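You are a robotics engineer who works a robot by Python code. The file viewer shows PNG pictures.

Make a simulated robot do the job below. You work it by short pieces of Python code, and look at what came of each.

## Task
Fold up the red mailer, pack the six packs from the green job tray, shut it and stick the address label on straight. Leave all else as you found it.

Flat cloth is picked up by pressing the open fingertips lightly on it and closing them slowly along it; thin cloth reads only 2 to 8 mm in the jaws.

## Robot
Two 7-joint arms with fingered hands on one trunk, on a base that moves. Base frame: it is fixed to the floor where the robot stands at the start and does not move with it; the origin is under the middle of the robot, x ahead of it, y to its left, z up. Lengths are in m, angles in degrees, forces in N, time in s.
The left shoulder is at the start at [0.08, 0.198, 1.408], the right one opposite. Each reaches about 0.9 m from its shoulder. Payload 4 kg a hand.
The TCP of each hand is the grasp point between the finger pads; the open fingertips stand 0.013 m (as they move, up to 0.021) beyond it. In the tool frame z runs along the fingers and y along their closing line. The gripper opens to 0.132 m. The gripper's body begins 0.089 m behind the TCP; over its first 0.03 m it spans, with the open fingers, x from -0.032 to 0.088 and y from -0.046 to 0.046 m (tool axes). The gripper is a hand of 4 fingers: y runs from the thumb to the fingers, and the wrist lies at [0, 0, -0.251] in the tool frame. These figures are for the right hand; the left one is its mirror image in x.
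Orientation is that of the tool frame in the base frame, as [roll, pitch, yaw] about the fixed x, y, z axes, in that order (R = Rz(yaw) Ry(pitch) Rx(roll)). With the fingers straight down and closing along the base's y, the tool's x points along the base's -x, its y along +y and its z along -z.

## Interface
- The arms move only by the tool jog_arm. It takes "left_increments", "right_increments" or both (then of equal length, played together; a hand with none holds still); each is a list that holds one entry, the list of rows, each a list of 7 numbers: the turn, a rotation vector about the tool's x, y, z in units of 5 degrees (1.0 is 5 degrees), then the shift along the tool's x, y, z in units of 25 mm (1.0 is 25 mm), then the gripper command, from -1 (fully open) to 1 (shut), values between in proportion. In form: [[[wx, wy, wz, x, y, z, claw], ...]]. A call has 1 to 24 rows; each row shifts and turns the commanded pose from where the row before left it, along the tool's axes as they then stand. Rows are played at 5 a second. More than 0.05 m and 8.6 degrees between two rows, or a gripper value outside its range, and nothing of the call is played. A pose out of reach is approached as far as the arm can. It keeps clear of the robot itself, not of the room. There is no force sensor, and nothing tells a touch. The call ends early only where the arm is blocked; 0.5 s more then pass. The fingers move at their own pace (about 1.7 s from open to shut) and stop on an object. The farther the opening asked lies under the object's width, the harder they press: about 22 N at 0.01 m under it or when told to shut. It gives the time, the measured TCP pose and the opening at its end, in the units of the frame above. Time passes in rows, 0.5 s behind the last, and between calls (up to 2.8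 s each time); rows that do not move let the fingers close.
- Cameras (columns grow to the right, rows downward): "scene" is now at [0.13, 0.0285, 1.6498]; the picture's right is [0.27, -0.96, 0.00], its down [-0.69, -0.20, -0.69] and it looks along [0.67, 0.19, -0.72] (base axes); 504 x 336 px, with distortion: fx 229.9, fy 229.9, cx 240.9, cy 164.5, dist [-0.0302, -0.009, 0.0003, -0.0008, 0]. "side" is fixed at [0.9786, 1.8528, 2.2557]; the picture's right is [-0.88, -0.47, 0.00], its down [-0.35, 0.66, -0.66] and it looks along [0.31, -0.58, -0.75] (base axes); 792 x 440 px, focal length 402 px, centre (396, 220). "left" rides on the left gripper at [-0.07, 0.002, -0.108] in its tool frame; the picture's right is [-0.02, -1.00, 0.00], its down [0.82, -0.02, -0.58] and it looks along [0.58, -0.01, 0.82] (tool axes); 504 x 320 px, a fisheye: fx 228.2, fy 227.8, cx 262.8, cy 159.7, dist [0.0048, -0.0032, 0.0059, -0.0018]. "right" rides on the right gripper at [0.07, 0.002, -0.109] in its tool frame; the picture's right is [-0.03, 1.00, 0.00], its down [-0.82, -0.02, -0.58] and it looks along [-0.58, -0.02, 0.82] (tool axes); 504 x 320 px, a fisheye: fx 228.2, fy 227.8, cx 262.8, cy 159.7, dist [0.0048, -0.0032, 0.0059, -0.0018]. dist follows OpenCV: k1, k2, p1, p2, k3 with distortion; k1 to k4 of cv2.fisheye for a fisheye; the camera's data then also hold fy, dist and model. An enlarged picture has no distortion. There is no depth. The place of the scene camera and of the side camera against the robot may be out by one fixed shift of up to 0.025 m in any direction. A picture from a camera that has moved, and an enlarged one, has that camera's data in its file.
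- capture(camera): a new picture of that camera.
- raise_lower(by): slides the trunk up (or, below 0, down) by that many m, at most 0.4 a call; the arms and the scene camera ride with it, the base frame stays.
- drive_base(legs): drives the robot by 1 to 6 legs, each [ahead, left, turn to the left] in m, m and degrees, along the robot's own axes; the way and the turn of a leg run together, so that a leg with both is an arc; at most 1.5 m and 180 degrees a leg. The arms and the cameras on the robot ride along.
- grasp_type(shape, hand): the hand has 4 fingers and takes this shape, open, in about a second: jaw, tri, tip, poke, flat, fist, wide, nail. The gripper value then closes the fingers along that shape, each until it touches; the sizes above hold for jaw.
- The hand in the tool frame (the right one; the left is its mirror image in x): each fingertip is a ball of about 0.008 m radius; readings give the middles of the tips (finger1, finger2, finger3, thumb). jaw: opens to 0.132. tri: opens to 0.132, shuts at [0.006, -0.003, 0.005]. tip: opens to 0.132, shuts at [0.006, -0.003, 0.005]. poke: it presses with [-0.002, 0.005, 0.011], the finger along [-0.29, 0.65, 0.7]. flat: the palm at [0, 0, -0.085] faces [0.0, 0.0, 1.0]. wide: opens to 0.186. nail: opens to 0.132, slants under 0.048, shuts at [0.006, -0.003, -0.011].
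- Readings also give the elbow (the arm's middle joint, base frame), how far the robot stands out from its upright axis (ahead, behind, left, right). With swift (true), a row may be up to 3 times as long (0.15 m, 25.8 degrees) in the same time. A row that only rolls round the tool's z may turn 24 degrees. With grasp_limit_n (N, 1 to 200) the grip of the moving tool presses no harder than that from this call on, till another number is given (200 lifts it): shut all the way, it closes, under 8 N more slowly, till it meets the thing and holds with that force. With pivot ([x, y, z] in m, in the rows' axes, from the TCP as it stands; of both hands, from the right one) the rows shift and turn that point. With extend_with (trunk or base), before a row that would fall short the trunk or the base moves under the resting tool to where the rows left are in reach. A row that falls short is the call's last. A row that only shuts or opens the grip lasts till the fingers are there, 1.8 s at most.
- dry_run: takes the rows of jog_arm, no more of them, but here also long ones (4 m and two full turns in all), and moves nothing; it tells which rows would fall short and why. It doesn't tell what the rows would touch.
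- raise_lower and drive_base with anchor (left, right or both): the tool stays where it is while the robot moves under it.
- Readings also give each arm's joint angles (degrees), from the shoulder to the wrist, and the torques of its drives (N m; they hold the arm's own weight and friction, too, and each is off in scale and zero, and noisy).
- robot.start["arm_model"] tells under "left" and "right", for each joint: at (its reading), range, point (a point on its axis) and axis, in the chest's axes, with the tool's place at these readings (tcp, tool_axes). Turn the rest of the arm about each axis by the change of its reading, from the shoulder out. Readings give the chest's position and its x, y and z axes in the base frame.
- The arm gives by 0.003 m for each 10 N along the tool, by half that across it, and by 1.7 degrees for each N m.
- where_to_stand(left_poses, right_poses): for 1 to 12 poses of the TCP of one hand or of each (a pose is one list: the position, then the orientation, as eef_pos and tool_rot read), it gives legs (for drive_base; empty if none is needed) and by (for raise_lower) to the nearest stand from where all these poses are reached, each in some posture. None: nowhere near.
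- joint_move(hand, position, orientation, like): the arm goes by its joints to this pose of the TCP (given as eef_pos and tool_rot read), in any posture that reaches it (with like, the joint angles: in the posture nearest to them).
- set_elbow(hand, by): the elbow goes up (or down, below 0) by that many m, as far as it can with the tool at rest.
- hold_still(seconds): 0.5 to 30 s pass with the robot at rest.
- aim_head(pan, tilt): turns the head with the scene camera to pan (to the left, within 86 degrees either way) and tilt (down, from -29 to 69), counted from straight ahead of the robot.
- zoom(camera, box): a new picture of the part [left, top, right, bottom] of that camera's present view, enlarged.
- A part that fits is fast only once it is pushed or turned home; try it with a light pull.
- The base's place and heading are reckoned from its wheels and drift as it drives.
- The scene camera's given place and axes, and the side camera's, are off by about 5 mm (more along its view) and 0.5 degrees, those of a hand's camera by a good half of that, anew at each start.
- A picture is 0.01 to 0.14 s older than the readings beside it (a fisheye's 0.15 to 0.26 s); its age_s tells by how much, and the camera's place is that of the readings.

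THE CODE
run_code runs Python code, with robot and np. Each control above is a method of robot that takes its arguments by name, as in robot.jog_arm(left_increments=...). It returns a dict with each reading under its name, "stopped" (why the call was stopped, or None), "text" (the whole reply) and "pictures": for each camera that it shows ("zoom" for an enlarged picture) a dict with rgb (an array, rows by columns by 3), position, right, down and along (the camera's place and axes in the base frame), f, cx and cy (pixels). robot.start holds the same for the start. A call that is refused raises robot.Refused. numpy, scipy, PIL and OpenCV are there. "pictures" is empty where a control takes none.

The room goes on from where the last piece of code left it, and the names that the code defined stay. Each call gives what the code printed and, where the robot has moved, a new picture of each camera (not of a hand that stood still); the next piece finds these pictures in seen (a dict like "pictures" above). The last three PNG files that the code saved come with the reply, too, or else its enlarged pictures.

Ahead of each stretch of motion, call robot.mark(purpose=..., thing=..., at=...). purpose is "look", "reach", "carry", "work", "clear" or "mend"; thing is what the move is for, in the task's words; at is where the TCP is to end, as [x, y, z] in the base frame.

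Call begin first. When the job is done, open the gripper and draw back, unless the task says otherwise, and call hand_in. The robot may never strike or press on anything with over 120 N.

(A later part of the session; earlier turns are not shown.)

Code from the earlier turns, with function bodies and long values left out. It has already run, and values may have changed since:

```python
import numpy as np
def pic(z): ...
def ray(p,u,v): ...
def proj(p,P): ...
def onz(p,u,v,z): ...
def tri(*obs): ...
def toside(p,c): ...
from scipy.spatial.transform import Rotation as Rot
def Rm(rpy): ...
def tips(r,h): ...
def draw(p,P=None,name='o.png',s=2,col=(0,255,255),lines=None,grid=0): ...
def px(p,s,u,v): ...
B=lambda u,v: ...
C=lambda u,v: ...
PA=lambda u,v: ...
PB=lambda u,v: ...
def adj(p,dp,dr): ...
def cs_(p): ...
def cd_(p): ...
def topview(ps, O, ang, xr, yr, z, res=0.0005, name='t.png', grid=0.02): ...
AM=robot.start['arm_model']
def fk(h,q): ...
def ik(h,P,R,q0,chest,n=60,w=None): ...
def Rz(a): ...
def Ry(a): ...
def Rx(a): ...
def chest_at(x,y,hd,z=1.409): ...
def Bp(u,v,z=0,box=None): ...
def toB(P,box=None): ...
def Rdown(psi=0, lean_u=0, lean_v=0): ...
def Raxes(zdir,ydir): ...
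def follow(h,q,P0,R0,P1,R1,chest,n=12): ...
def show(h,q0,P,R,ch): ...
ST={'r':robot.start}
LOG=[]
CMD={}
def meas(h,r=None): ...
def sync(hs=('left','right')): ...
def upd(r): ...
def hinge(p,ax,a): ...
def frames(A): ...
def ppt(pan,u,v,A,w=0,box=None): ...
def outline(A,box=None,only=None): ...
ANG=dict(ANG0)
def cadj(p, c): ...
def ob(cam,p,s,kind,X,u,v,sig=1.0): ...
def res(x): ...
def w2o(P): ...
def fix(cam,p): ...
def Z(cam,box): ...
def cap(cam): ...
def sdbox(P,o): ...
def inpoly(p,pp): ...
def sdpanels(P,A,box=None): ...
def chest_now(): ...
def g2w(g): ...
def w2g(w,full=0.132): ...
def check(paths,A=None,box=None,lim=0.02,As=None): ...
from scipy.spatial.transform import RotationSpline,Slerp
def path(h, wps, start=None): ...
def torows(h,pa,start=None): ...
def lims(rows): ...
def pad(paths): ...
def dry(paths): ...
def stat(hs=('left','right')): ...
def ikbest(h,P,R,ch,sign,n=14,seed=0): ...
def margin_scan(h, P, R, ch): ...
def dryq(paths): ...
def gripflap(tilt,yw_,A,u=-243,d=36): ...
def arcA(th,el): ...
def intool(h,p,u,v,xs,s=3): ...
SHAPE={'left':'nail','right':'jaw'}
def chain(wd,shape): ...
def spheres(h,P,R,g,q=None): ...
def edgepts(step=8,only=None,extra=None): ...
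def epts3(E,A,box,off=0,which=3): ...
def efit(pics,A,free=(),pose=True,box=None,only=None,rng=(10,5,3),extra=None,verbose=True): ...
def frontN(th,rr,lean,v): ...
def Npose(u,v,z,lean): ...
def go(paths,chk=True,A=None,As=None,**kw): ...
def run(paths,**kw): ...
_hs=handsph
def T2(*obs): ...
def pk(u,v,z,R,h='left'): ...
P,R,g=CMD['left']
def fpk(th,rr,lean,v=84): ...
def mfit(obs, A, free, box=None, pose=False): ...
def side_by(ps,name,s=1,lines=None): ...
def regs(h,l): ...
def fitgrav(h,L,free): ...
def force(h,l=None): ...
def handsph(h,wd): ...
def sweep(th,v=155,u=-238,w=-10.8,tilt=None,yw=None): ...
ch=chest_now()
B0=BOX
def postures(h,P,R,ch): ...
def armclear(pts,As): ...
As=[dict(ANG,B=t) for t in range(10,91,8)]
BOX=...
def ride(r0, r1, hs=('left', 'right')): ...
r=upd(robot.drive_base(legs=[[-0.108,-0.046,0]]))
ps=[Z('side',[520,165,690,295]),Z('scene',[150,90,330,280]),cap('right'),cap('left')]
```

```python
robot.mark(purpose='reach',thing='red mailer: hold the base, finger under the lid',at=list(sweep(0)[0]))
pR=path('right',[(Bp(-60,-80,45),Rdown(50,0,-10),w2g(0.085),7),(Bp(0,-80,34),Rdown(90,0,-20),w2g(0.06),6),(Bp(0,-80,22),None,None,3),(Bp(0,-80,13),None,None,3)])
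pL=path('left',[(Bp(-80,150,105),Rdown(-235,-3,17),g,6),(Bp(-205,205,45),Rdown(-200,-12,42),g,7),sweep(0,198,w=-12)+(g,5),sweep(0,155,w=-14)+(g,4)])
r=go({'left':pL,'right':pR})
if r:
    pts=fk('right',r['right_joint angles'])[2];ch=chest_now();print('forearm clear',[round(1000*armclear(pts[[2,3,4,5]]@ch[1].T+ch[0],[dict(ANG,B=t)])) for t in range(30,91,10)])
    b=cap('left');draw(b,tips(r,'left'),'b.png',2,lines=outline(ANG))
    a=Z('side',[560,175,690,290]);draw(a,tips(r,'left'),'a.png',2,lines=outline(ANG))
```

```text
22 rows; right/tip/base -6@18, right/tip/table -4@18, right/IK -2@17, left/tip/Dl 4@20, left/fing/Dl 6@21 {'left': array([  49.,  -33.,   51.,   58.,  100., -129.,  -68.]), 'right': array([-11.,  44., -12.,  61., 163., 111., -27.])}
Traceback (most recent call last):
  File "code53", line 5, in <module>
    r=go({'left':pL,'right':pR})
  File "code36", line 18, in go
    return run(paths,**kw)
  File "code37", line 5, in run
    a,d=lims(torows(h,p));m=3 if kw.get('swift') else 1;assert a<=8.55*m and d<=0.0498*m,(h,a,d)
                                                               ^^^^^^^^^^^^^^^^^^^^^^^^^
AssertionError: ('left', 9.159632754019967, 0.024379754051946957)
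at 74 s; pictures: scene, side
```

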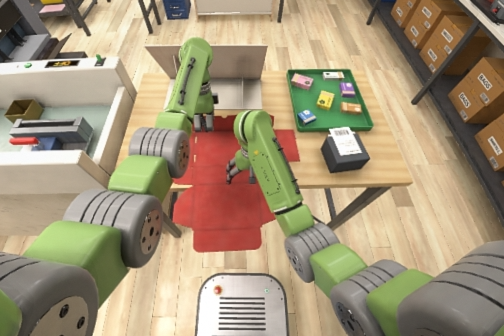

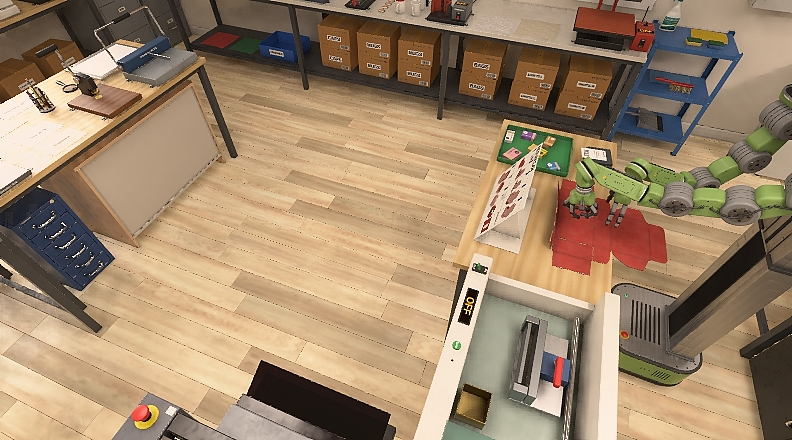

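```python
def retime(paths,swift=False):
    paths=pad(paths);n=len(next(iter(paths.values())));c=np.ones(n);m=2 if swift else 1
    for h,p in paths.items():
        a=np.array(torows(h,p));c=np.maximum(c,np.maximum(np.linalg.norm(a[:,:3],axis=1)*5/(8.3*m),np.linalg.norm(a[:,3:6],axis=1)*.025/(0.046*m)))
    if c.max()<=1:return paths
    s=np.r_[0,np.cumsum(c)];N=int(np.ceil(s[-1]));t=np.interp(np.linspace(0,s[-1],N+1)[1:],s,np.arange(n+1));out={}
    for h,p in paths.items():
        q=[tuple(CMD[h])]+list(p);Ps=np.array([x[0] for x in q]);Rs=Slerp(np.arange(n+1),Rot.from_matrix([x[1] for x in q]))(t).as_matrix();gs=np.interp(t,np.arange(n+1),[x[2] for x in q])
        out[h]=[(np.array([np.interp(ti,np.arange(n+1),Ps[:,k]) for k in range(3)]),Rs[i],float(gs[i])) for i,ti in enumerate(t)]
    return out
def go(paths,chk=True,A=None,As=None,**kw):
    if chk:check(paths,A=A,As=As)
    paths=retime(paths,kw.get('swift'));d=dryq(paths)
    if 'short' in d: print(d);return None
    return run(paths,**kw)
pR=path('right',[(Bp(-60,-80,45),Rdown(50,0,-9),w2g(0.085),7),(Bp(-3,-84,34),Rdown(90,0,-18),w2g(0.06),6),(Bp(-3,-84,22),None,None,3),(Bp(-3,-84,12.5),None,None,3)])
r=go({'left':pL,'right':pR})
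if r:
    pts=fk('right',r['right_joint angles'])[2];ch=chest_now();print('forearm clear',[round(1000*armclear(pts[[2,3,4,5]]@ch[1].T+ch[0],[dict(ANG,B=t)])) for t in range(30,91,10)])
    b=cap('left');draw(b,tips(r,'left'),'b.png',2,lines=outline(ANG))
    a=Z('side',[560,175,690,290]);draw(a,tips(r,'left'),'a.png',2,lines=outline(ANG))
```

```text
22 rows; right/tip/base -6@18, right/tip/table -4@18, left/tip/Dl 4@20, left/fing/Dl 6@21 {'left': array([  49.,  -33.,   51.,   58.,  100., -129.,  -68.]), 'right': array([-11.,  39.,  -2.,  56., 162., 110., -27.])}
left B [-237.2  161.5  -10.1] err [2.5 2.3 1.6] [-0.2  0.2  0.2] w 0.0002 q [48.9, -34.2, 54.0, 56.6, 99.3, -128.7, -68.2] elb [-516.  156.  227.]
right B [  0.1 -81.3  21. ] err [3.1 2.7 8.5] [-0.4  0.1 -0.2] w 0.0595 q [-11.5, 35.2, 8.3, 50.3, 161.2, 111.4, -27.2] elb [-303. -199.  274.]
forearm clear [110, 78, 54, 36, 23, 16, 12]
at 79 s; pictures: scene, right, left, side, b.png, a.png
```

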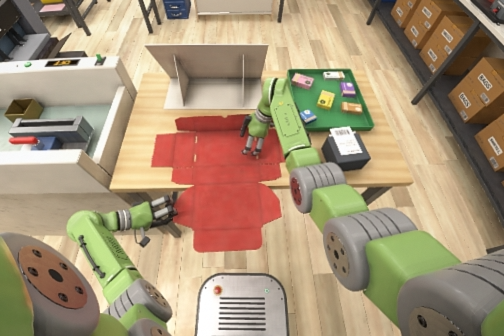

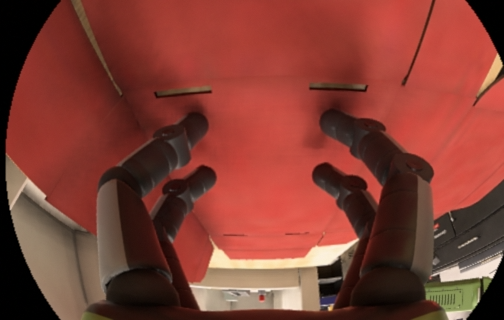

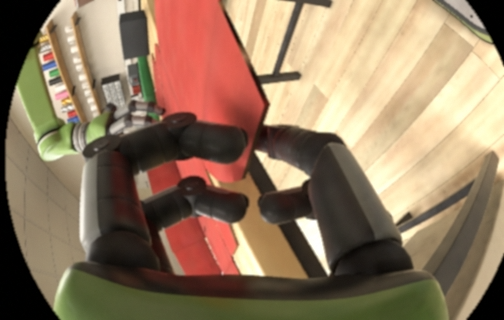

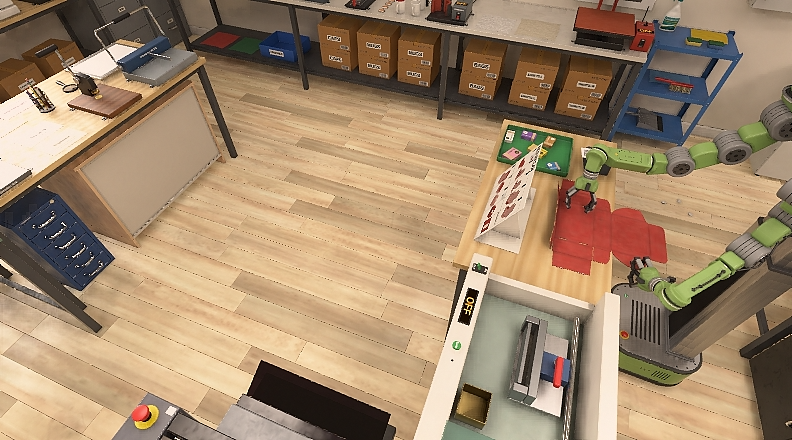

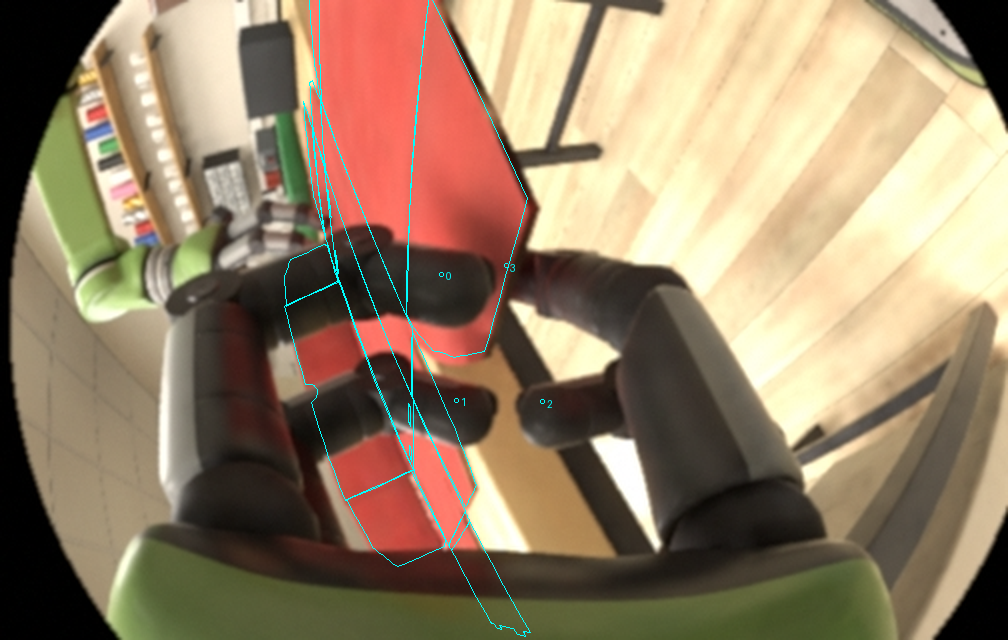

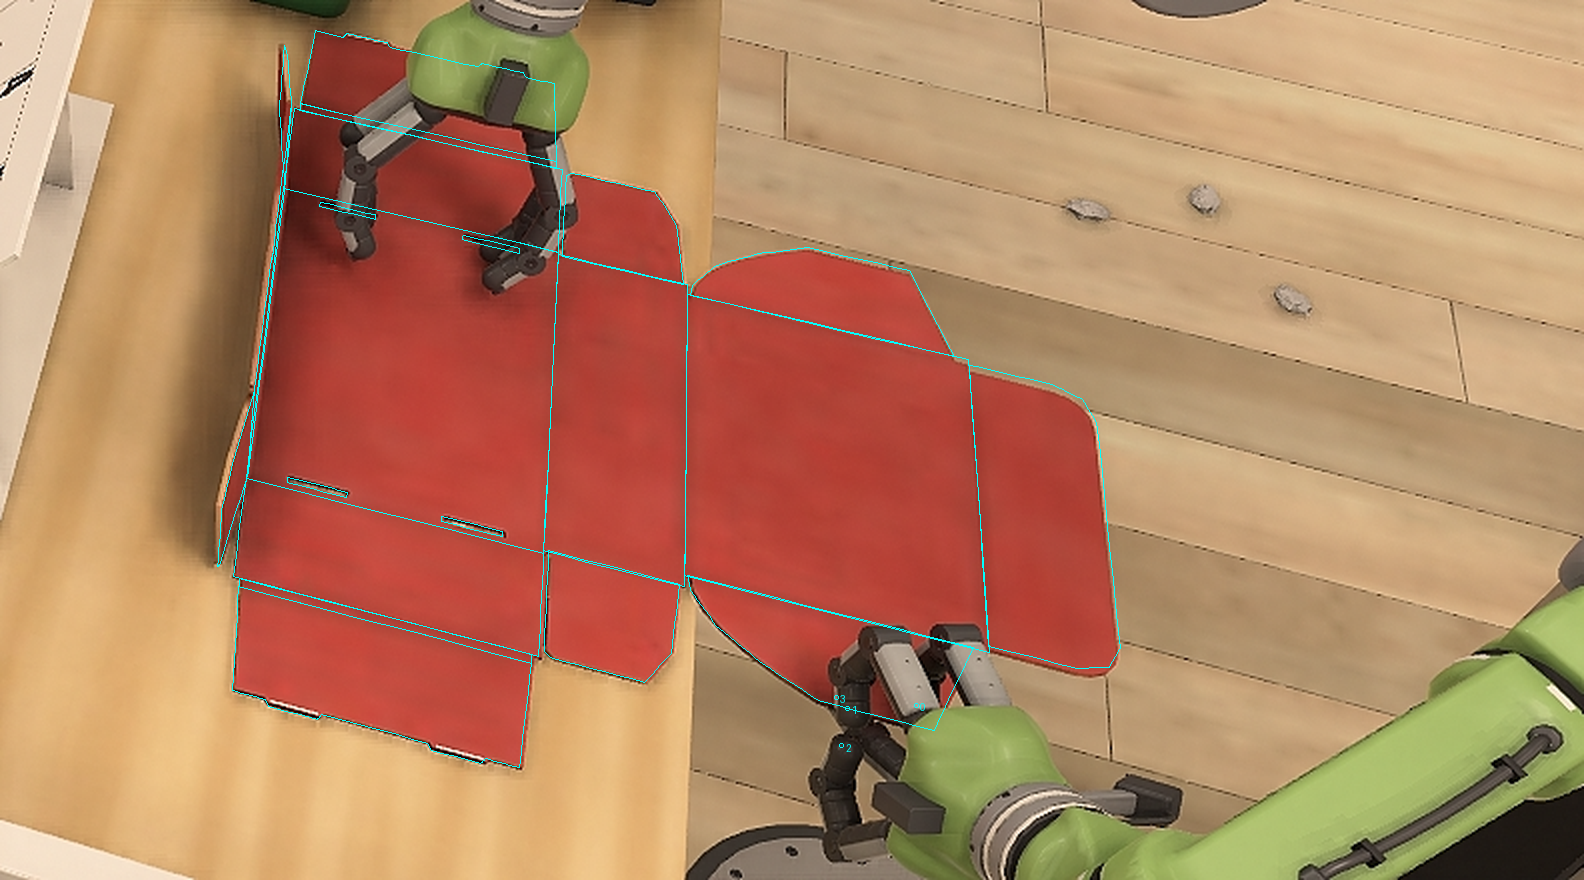

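```python
robot.mark(purpose='work',thing='red mailer: fold the back wall up',at=list(sweep(84)[0]))
ths=[3,8,15,23,31,39,47,55,63,71,78,83,84]
r=go({'left':[sweep(t,v=153)+(g,) for t in ths]},As=[dict(ANG,B=t) for t in ths]);print(force('left'))
ps=[Z('side',[520,140,690,290]),Z('scene',[150,90,330,280])];A_,b_=efit(ps,dict(ANG,B=78,L=4),free=('B','L','Dl'),rng=(15,10,5,3))
draw(ps[0],None,'a.png',2,lines=outline(A_,b_))
```

```text
13 rows; left/fing/Dl -8@7, right/tip/base -6@0, right/tip/table -4@0, left/tip/Dl 1@6, right/arm/Dr 13@12 {'left': array([  35.,  -28.,   85.,   35.,  105., -124.,   24.])}
left B [-106.2  162.2  159. ] err [2.1 5.1 1.6] [-0.5  1.  -0.2] w 0.0002 q [35.7, -25.5, 76.7, 44.6, 108.9, -128.8, 31.4] elb [-446.  204.  282.]
[ 9.  -2.7 -1.1]
pose [  5.67 -13.32  -3.39] {'B': 68.1, 'L': 16.0, 'Dl': -22.6} n [32, 26] med 0.90
at 83 s; pictures: scene, left, side, a.png
```

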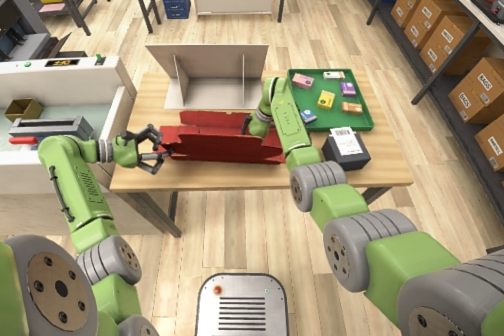

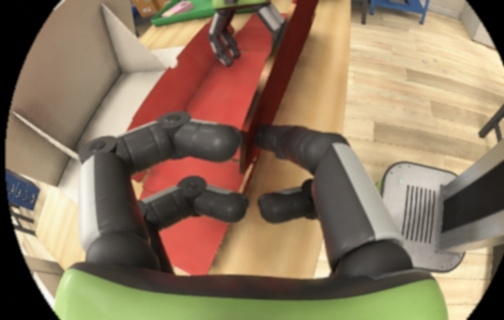

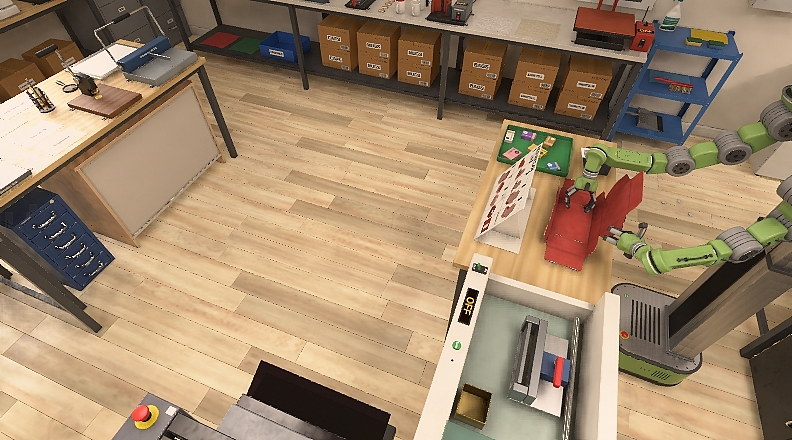

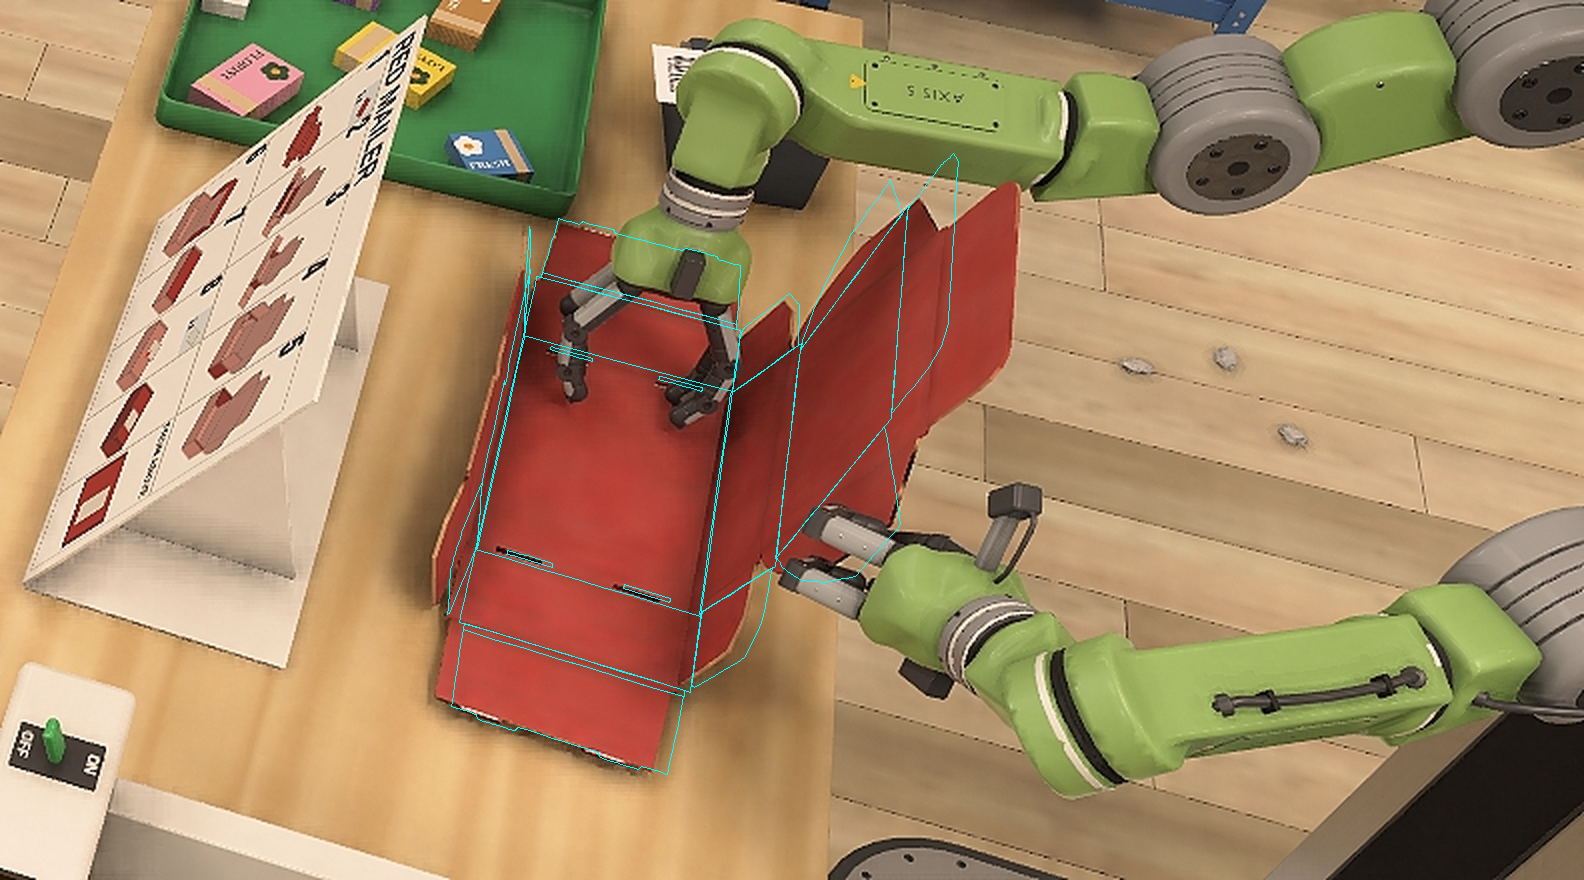

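```python
a=ps[0];s_=Z('scene',[135,95,305,185]);draw(s_,None,'b.png',3,lines=outline(ANG,only=['base','Sl','Il','Sr','Ir']))
c=cap('right');draw(c,None,'c.png',2,lines=outline(ANG,only=['base','Sl','Il','Sr','Ir']))
print(ST['r']['left_fingertips'],ST['r']['right_fingertips'],ST['r']['left_joint torques'],LOG[-2]['left_joint torques'],force('left',LOG[-2]));stat()
```

```text
[[-0.0182, 0.0139, -0.0317], [0.0177, 0.011, -0.0325], [0.0176, -0.0105, -0.0325], [0.0013, -0.0059, 0.0076]] [[0.0173, 0.0361, 0.0056], [-0.0183, 0.0373, 0.0048], [-0.0182, -0.0381, 0.0051], [0.0181, -0.0389, 0.0054]] [-2.17, 11.82, 12.29, 10.15, 1.3, 1.8, -0.37] [-0.71, 5.94, 8.32, 8.11, 0.7, 0.18, -0.23] [ 0.6  0.2 -0.9]
left B [-106.2  162.2  159. ] err [2.1 5.1 1.6] [-0.5  1.  -0.2] w 0.0002 q [35.7, -25.5, 76.7, 44.6, 108.9, -128.8, 31.4] elb [-446.  204.  282.]
right B [  2.1 -82.5  21.2] err [5.1 1.5 8.7] [-0.6  0.2  0. ] w 0.0603 q [-11.4, 34.6, 10.6, 48.2, 161.3, 110.9, -27.4] elb [-301. -201.  278.]
at 83 s; pictures: b.png, c.png
```

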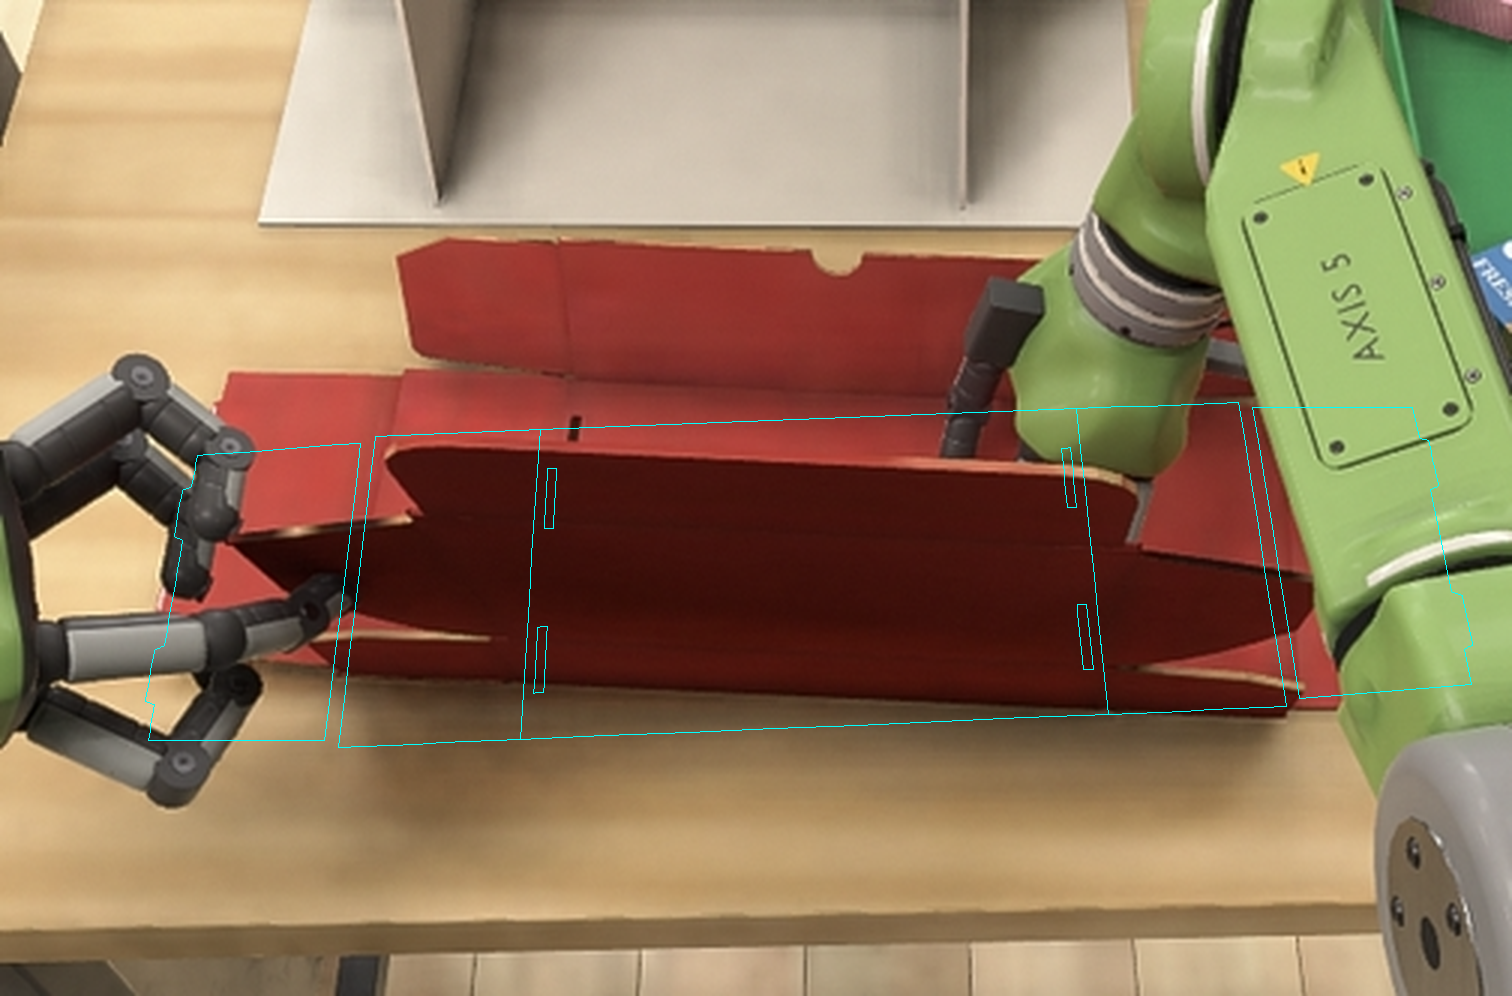

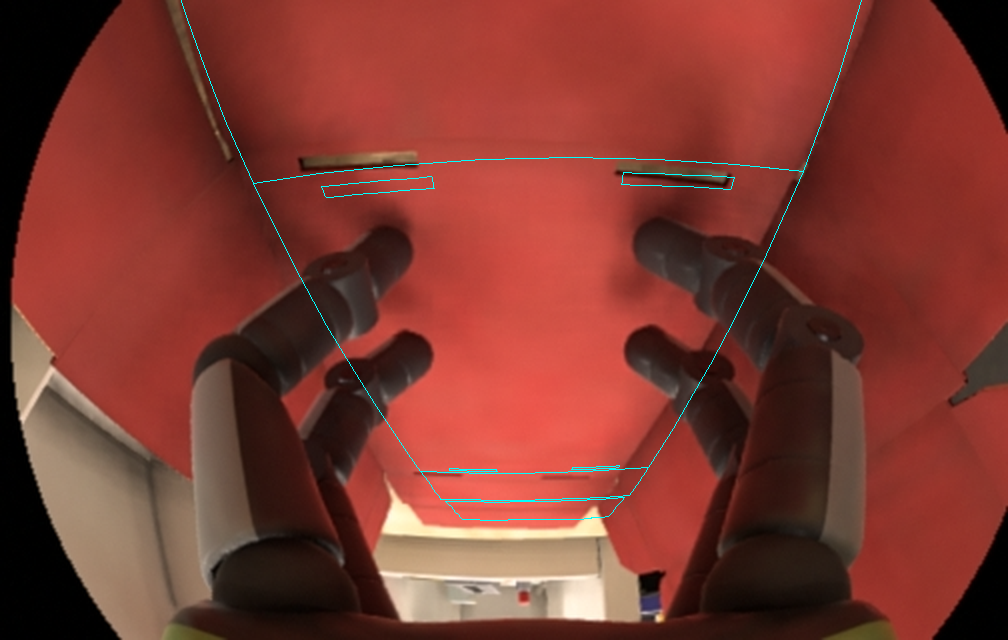

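```python
for nm,o in {'LI_far':((a,2,436,696),(s_,3,229,372)),'slotLF':((a,2,498,549),(s_,3,575,416)),'lidL':((a,2,918,437),(s_,3,410,516)),'lidR':((a,2,940,230),(s_,3,1143,546)),'flapR':((a,2,918,199),(s_,3,1313,577)),'FWl':((a,2,461,487),(s_,3,557,238)),'backL':((a,2,683,685),(s_,3,337,677))}.items():print(nm,T2(*o))
obs=[(a,2,'Il',(73,272),(436,696)),(s_,3,'Il',(73,272),(229,372)),(a,2,'base',(58,114),(498,549)),(a,2,'base',(-58,114),(668,599)),(s_,3,'base',(58,114),(575,416)),(s_,3,'F',(152.5,118.5),(557,238)),(s_,3,'F',(152.5,11),(812,250)),
(s_,3,'Dl',(-278,174.5),(230,542)),(s_,3,'L',(-308,110.5),(410,516)),(s_,3,'L',(-308,-110.5),(1143,546)),(a,2,'L',(-308,110.5),(918,437)),(a,2,'L',(-308,-110.5),(940,230)),(s_,3,'Sr',(-80,-194),(1286,715)),(s_,3,'Sl',(-80,194),(337,677)),
(c,2,'base',(58,-114),(300,165)),(c,2,'base',(25.5,-114),(418,159)),(c,2,'base',(-25.5,-114),(617,174)),(c,2,'base',(-58,-114),(729,180)),(a,2,'B',(-153.5,118.5),(762,556)),(s_,3,'B',(-153.5,118.5),(490,638))]
A_,b_=mfit(obs,dict(ANG,B=70),('B','L','Dl','F'),pose=True)
b=Z('left',[180,80,330,230]);draw(b,None,'b.png',2)
```

```text
LI_far (array([108.5, 258.8,  13.5]), array([0.5, 0.5]))
slotLF (array([ 79.2, 103.9,   9. ]), array([0.6, 0.6]))
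lidL (array([-127.2,  112.1,  218. ]), array([0.4, 0.4]))
lidR (array([-146.7, -109.3,  213.1]), array([1.3, 1.3]))
flapR (array([-143.1, -166.6,  189.8]), array([0.7, 0.7]))
FWl (array([123.8, 106.1,  69.5]), array([4.3, 4.3]))
backL (array([-54.2, 193.2,  14.2]), array([0.9, 0.9]))
[12.2 -7.8 -4.8] {'B': 73.7, 'L': -2.0, 'Dl': 0.7, 'F': 67.8} [-2.8  6.4  5.1  9.7 -2.8  3.2 -8.3  3.7  3.6  5.8  2.7  1.8  0.  -0.6 -0.5 -0.1 -2.5  1.5 -4.2 -1.5 -0.8  2.6 -0.3 -1.3  0.9  0.2  5.3  4.4  1.2
 -2.4  0.1 -1.8 -0.9 -3.6 -1.3 -1.8 -6.2  7.4  0.7  2.3]
at 83 s; pictures: b.png
```

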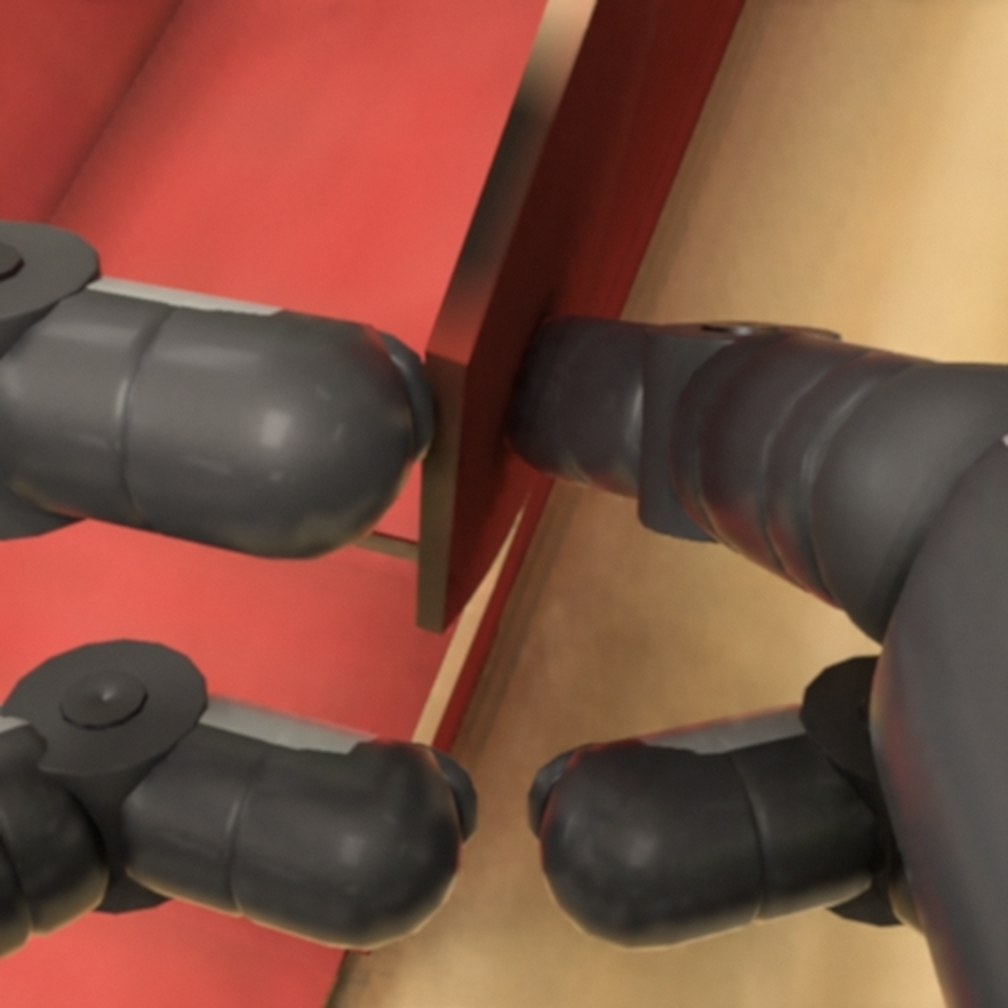

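```python
BOX=b_;ANG['B']=74
_hp=handsph
def handsph(h,wd):
    S=_hp(h,wd)
    if SHAPE[h]!='poke':return S
    N=np.array([[sx*18,sy*3.5,-31,4] for sx,sy in((1,1),(-1,1),(-1,-1))])/1000
    if h=='left':N[:,0]*=-1
    return np.vstack([S,N])
def curlclear(h,P,R,A,pans=None):
    S=handsph(h,0);S=S[~((S[:,2]>-0.012)&(S[:,1]<0.001))];D=sdpanels(P+S[:,:3]@R.T,A)
    return min((d-S[:,3]).min() for k,d in D.items() if not pans or k in pans)*1000
ch=chest_now()
for th in(38,50,62,75,90,105,120,135,146):
    o=[]
    for tilt in(8,16,24,32,42,52):
        P,R=sweep(th,v=159,tilt=tilt,yw=16);m=margin_scan('left',P,R,ch);o.append((round(curlclear('left',P,R,dict(ANG,B=th))),m and m[0]))
    print(th,o)
```

```text
38 [(6, 115), (3, 112), (0, 110), (-1, 108), (0, 106), (3, 103)]
50 [(7, 114), (3, 111), (-1, 110), (-3, 109), (-4, 107), (-2, 106)]
62 [(8, 113), (5, 110), (0, 109), (-5, 108), (-7, 107), (-5, 106)]
75 [(9, 111), (5, 109), (2, 106), (-2, 106), (-6, 105), (-8, 105)]
90 [(11, 108), (7, 106), (3, 104), (-2, 102), (-8, 102), (-8, 102)]
105 [(13, 105), (10, 103), (7, 101), (3, 99), (-2, 97), (-5, 97)]
120 [(14, 102), (13, 100), (11, 98), (8, 96), (3, 94), (-3, 92)]
135 [(12, None), (15, None), (14, 94), (14, 92), (11, 90), (7, 89)]
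146 [(12, None), (14, None), (16, None), (17, 82), (16, 87), (15, 85)]
at 83 s; pictures: none, as the robot has not moved
```

```python
def sw(th,v=159,**k): return sweep(th,v=v,tilt=np.interp(th,[30,50,95,120,146],[15,13,12,25,38]),yw=np.interp(th,[30,60],[20,16]),**k)+(g,)
pL=path('left',[sweep(72,v=158,tilt=23,yw=17)+(g,2),sw(64)+(2,)]);pL+=[sw(t) for t in(57,50,43,38,35)]
pR=[tuple(CMD['right'])]*8+path('right',[(Bp(-5,-84,36),None,None,3),(Bp(-3,-190,36),Rdown(90,0,-5),w2g(0.115),5),(Bp(-3,-232,24),Rdown(90),w2g(0.118),3),(Bp(-3,-234,1),None,None,4)])
check({'left':pL,'right':pR},As=[dict(ANG,B=t) for t in(73,72,68,64,57,50,43,38,35)]);print(dryq(retime({'left':pL,'right':pR})))
```

```text
23 rows; right/tip/table -10@22, right/tip/Ir -7@22, right/tip/base -6@0, left/fing/Dl -3@0, left/tip/Dl -2@0, right/tip/Rr 7@21, right/fing/Ir 8@22, right/arm/Dr 14@0 {'left': array([  47.,  -21.,   58.,   41.,  131., -151.,  -15.]), 'right': array([ -3.,  32.,   6.,  57., 140., 118., -35.])}
every row is in reach
at 83 s; pictures: scene, side
```

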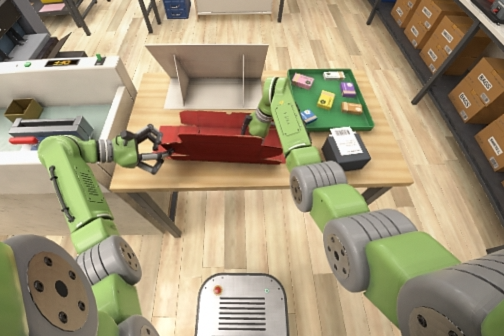

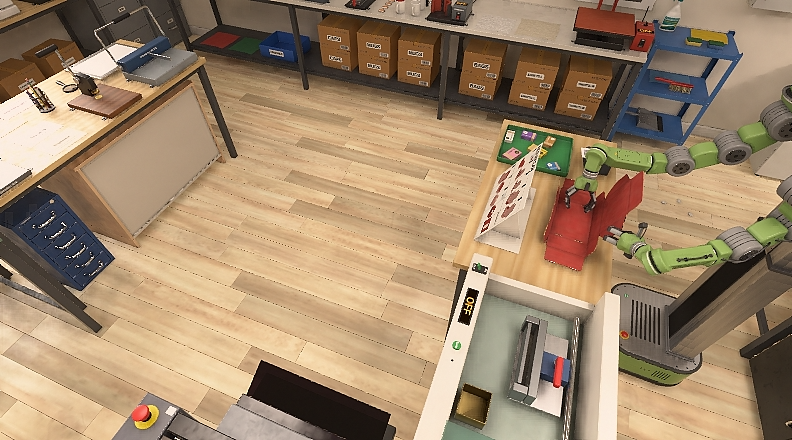

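```python
robot.mark(purpose='work',thing='red mailer: ease the lid back to change the hold',at=list(pL[-1][0]))
r=go({'left':pL},chk=False);print(force('left'),r['left_fingertips'])
ps=[Z('side',[520,140,690,290]),Z('scene',[140,90,320,240]),cap('right'),cap('left')];A_,b_=efit(ps,dict(ANG,B=35),free=('B','L','Dl','F'),rng=(15,10,5,3))
draw(ps[0],None,'a.png',2,lines=outline(A_,b_))
```

```text
left B [-218.2  167.5   83.9] err [-1.2  3.9  1.5] [-0.1  0.3  0.2] w 0.0002 q [47.7, -21.2, 59.1, 39.7, 132.1, -151.9, -14.3] elb [-494.  175.  246.]
[ 3.4 -0.7 -2.2] [[-0.0181, 0.0112, -0.0338], [0.0177, 0.011, -0.0325], [0.0176, -0.0105, -0.0325], [-0.0001, 0.0001, 0.0042]]
pose [ 7.02  0.49 -3.71] {'B': 39.6, 'L': 0.5, 'Dl': 3.1, 'F': 75.0} n [205, 165, 60, 37] med 0.81
at 86 s; pictures: scene, left, side, a.png
```

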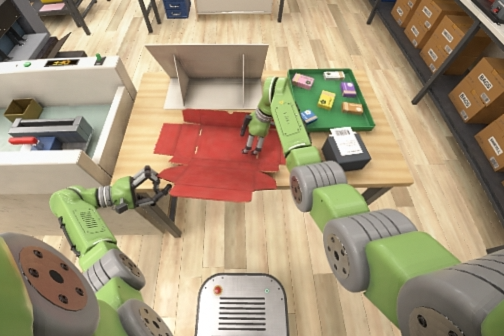

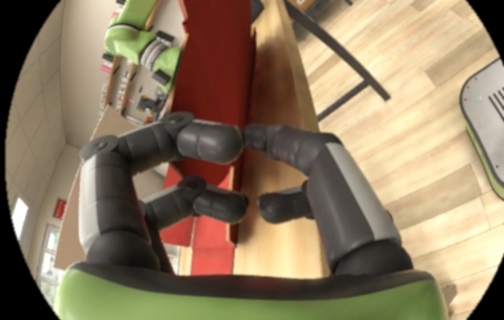

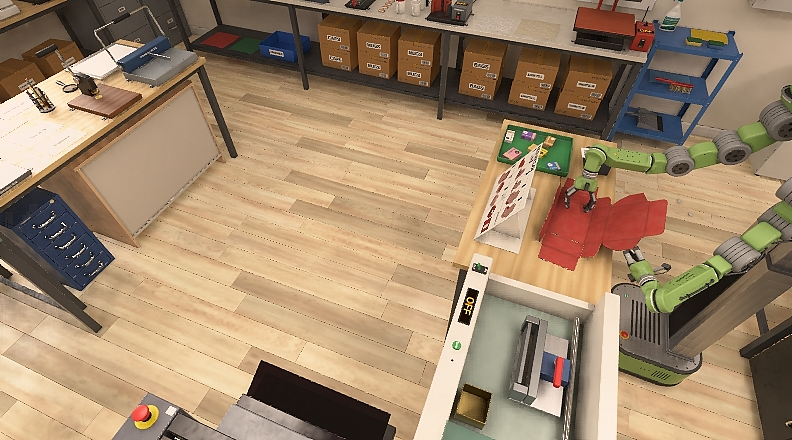

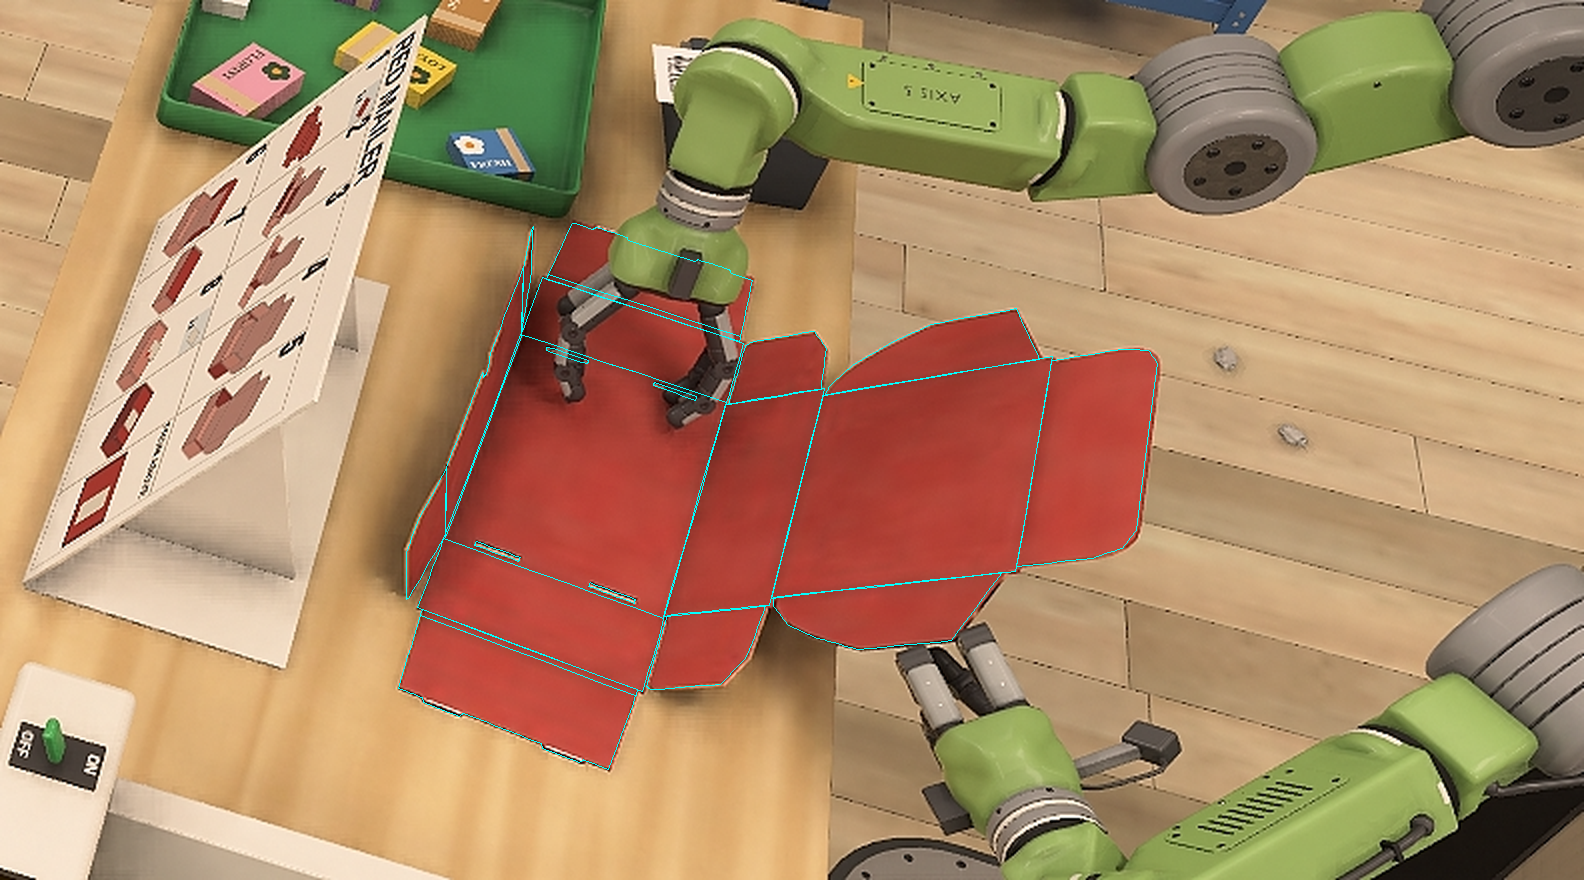

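```python
BOX=b_;ANG.update(B=39.6,F=76)
print(toB(CMD['right'][0]),toB(CMD['left'][0]))
pL=path('left',[sw(33,v=160)+(4,)])
p0=toB(CMD['right'][0])
pR=path('right',[(Bp(p0[0],p0[1]-2,36),None,None,3),(Bp(-3,-185,36),Rdown(90,0,-5),w2g(0.10),5),(Bp(-3,-232,24),Rdown(90),w2g(0.108),3),(Bp(-3,-234,1),None,None,4)])
check({'left':pL,'right':pR})
robot.mark(purpose='reach',thing='red mailer: hold its right side flap',at=list(pR[-1][0]))
r=go({'left':pL,'right':pR},chk=False);print(force('left'))
ps=[Z('side',[520,140,690,290]),Z('scene',[140,90,320,240]),cap('right'),cap('left')];A_,b_=efit(ps,ANG,free=('B','L','Dl','F'),rng=(10,5,3))
BOX=b_;ths=[40,47,55,64,73,82,91,100,109,118,126,133,138,141]
pL=[sw(t) for t in ths];check({'left':pL},As=[dict(ANG,B=t) for t in ths]);print(dryq(retime({'left':pL})))
```

```text
[-10.7864 -78.5746  12.5   ] [-234.0869  148.3157   82.475 ]
15 rows; right/tip/table -10@14, left/fing/Dl -9@1, right/tip/Ir -7@14, right/tip/base 5@0, right/tip/Rr 7@13, right/fing/Ir 8@14 {'left': array([  46.,  -11.,   54.,   34.,  132., -154.,  -17.]), 'right': array([ -3.,  26.,  16.,  53., 141., 117., -31.])}
left B [-219.5  165.9   75.8] err [ 0.3  1.2 -1.9] [-0.1  0.1 -0.1] w 0.0002 q [45.8, -10.5, 53.1, 33.2, 132.0, -153.8, -17.3] elb [-482.  171.  246.]
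right B [  -0.7 -230.    13.3] err [ 2.3  4.  12.3] [ 0.3 -0.3  0.1] w 0.1073 q [-3.1, 26.1, 17.6, 53.3, 139.8, 119.3, -32.3] elb [-305. -276.  265.]
[ 3.5  0.  -2.3]
pose [ 5.82 -5.98 -3.6 ] {'B': 37.6, 'L': -6.4, 'Dl': -4.6, 'F': 71.3} n [58, 71, 19, 34] med 0.74
14 rows; left/body/machine -20@1, right/tip/table -10@0, right/tip/Ir -7@0, left/IK -3@10, right/tip/Rr -3@0, right/body/Dr -0@10, left/tip/Dl 1@1, left/fing/Dl 3@0, right/tip/Sr 3@0, right/fing/Ir 8@0 {'left': array([  21.,   72.,  -16.,   13.,   86., -104.,   51.])}
left hand would fall short: row 13, 14 (row 13: the arm is stretched; short by 0.02 m and 7.0 degrees; the last pose is in reach with the trunk moved by -0.05 m; with ext
at 90 s; pictures: scene, right, left, side, 261_zoom.png, 262_zoom.png
```

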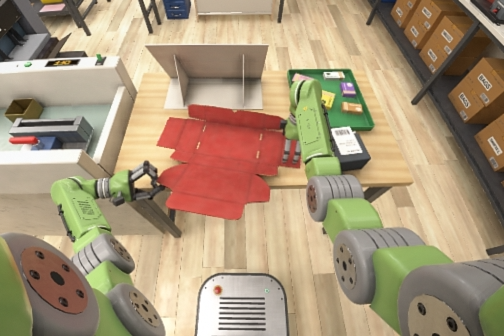

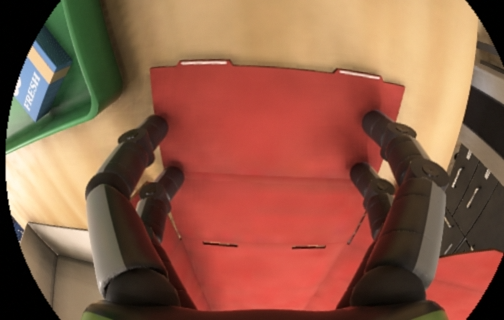

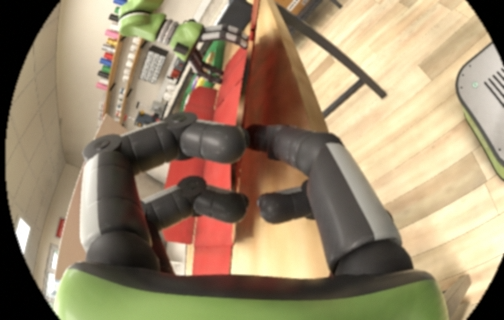

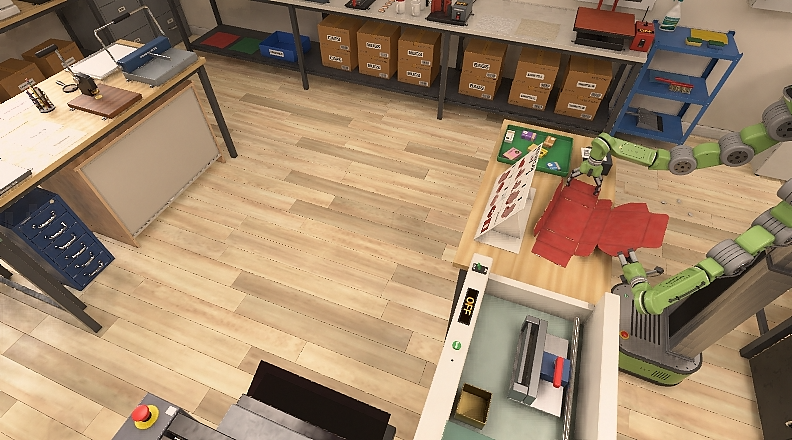

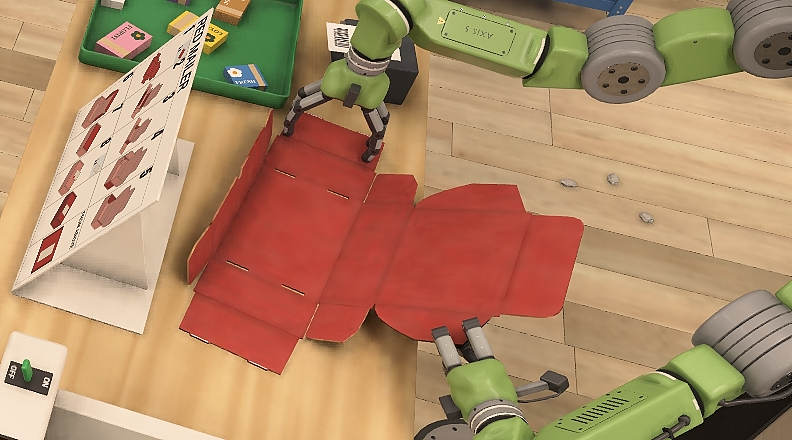

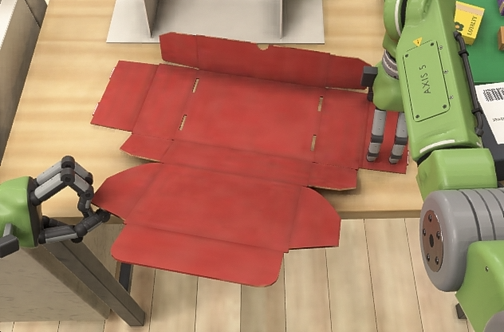

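```python
A_,b_=efit(ps,dict(ANG,B=30),free=('B','L','Dl','F'),box={'O':Bp(0,-3),'a':BOX['a']-4},rng=(20,14,8,5,3))
BOX=b_;ANG.update(B=A_['B']);print(BOX,toB(meas('left')[0]),toB(meas('right')[0]),np.round(toB(tips(ST['r'],'right'))),np.round(toB(tips(ST['r'],'left'))))
draw(ps[0],None,'a.png',2,lines=outline(A_,b_))
b=Z('left',[180,80,330,230]);draw(b,None,'b.png',2)
```

```text
pose [4.16 3.32 2.61] {'B': 29.1, 'L': -2.3, 'Dl': 0.6, 'F': 74.3} n [198, 199, 22, 54] med 0.69
{'O': array([0.8487, 0.442 , 0.8821]), 'a': -5.146608245479561} [-243.7939  151.4541   75.8329] [   8.5873 -223.8191   13.3329] [[ -53. -247.    8.]
 [ -56. -211.    8.]
 [  68. -201.    9.]
 [  73. -237.    9.]] [[-265.  173.  102.]
 [-238.  189.   84.]
 [-250.  188.   66.]
 [-242.  148.   75.]]
at 90 s; pictures: a.png, b.png
```

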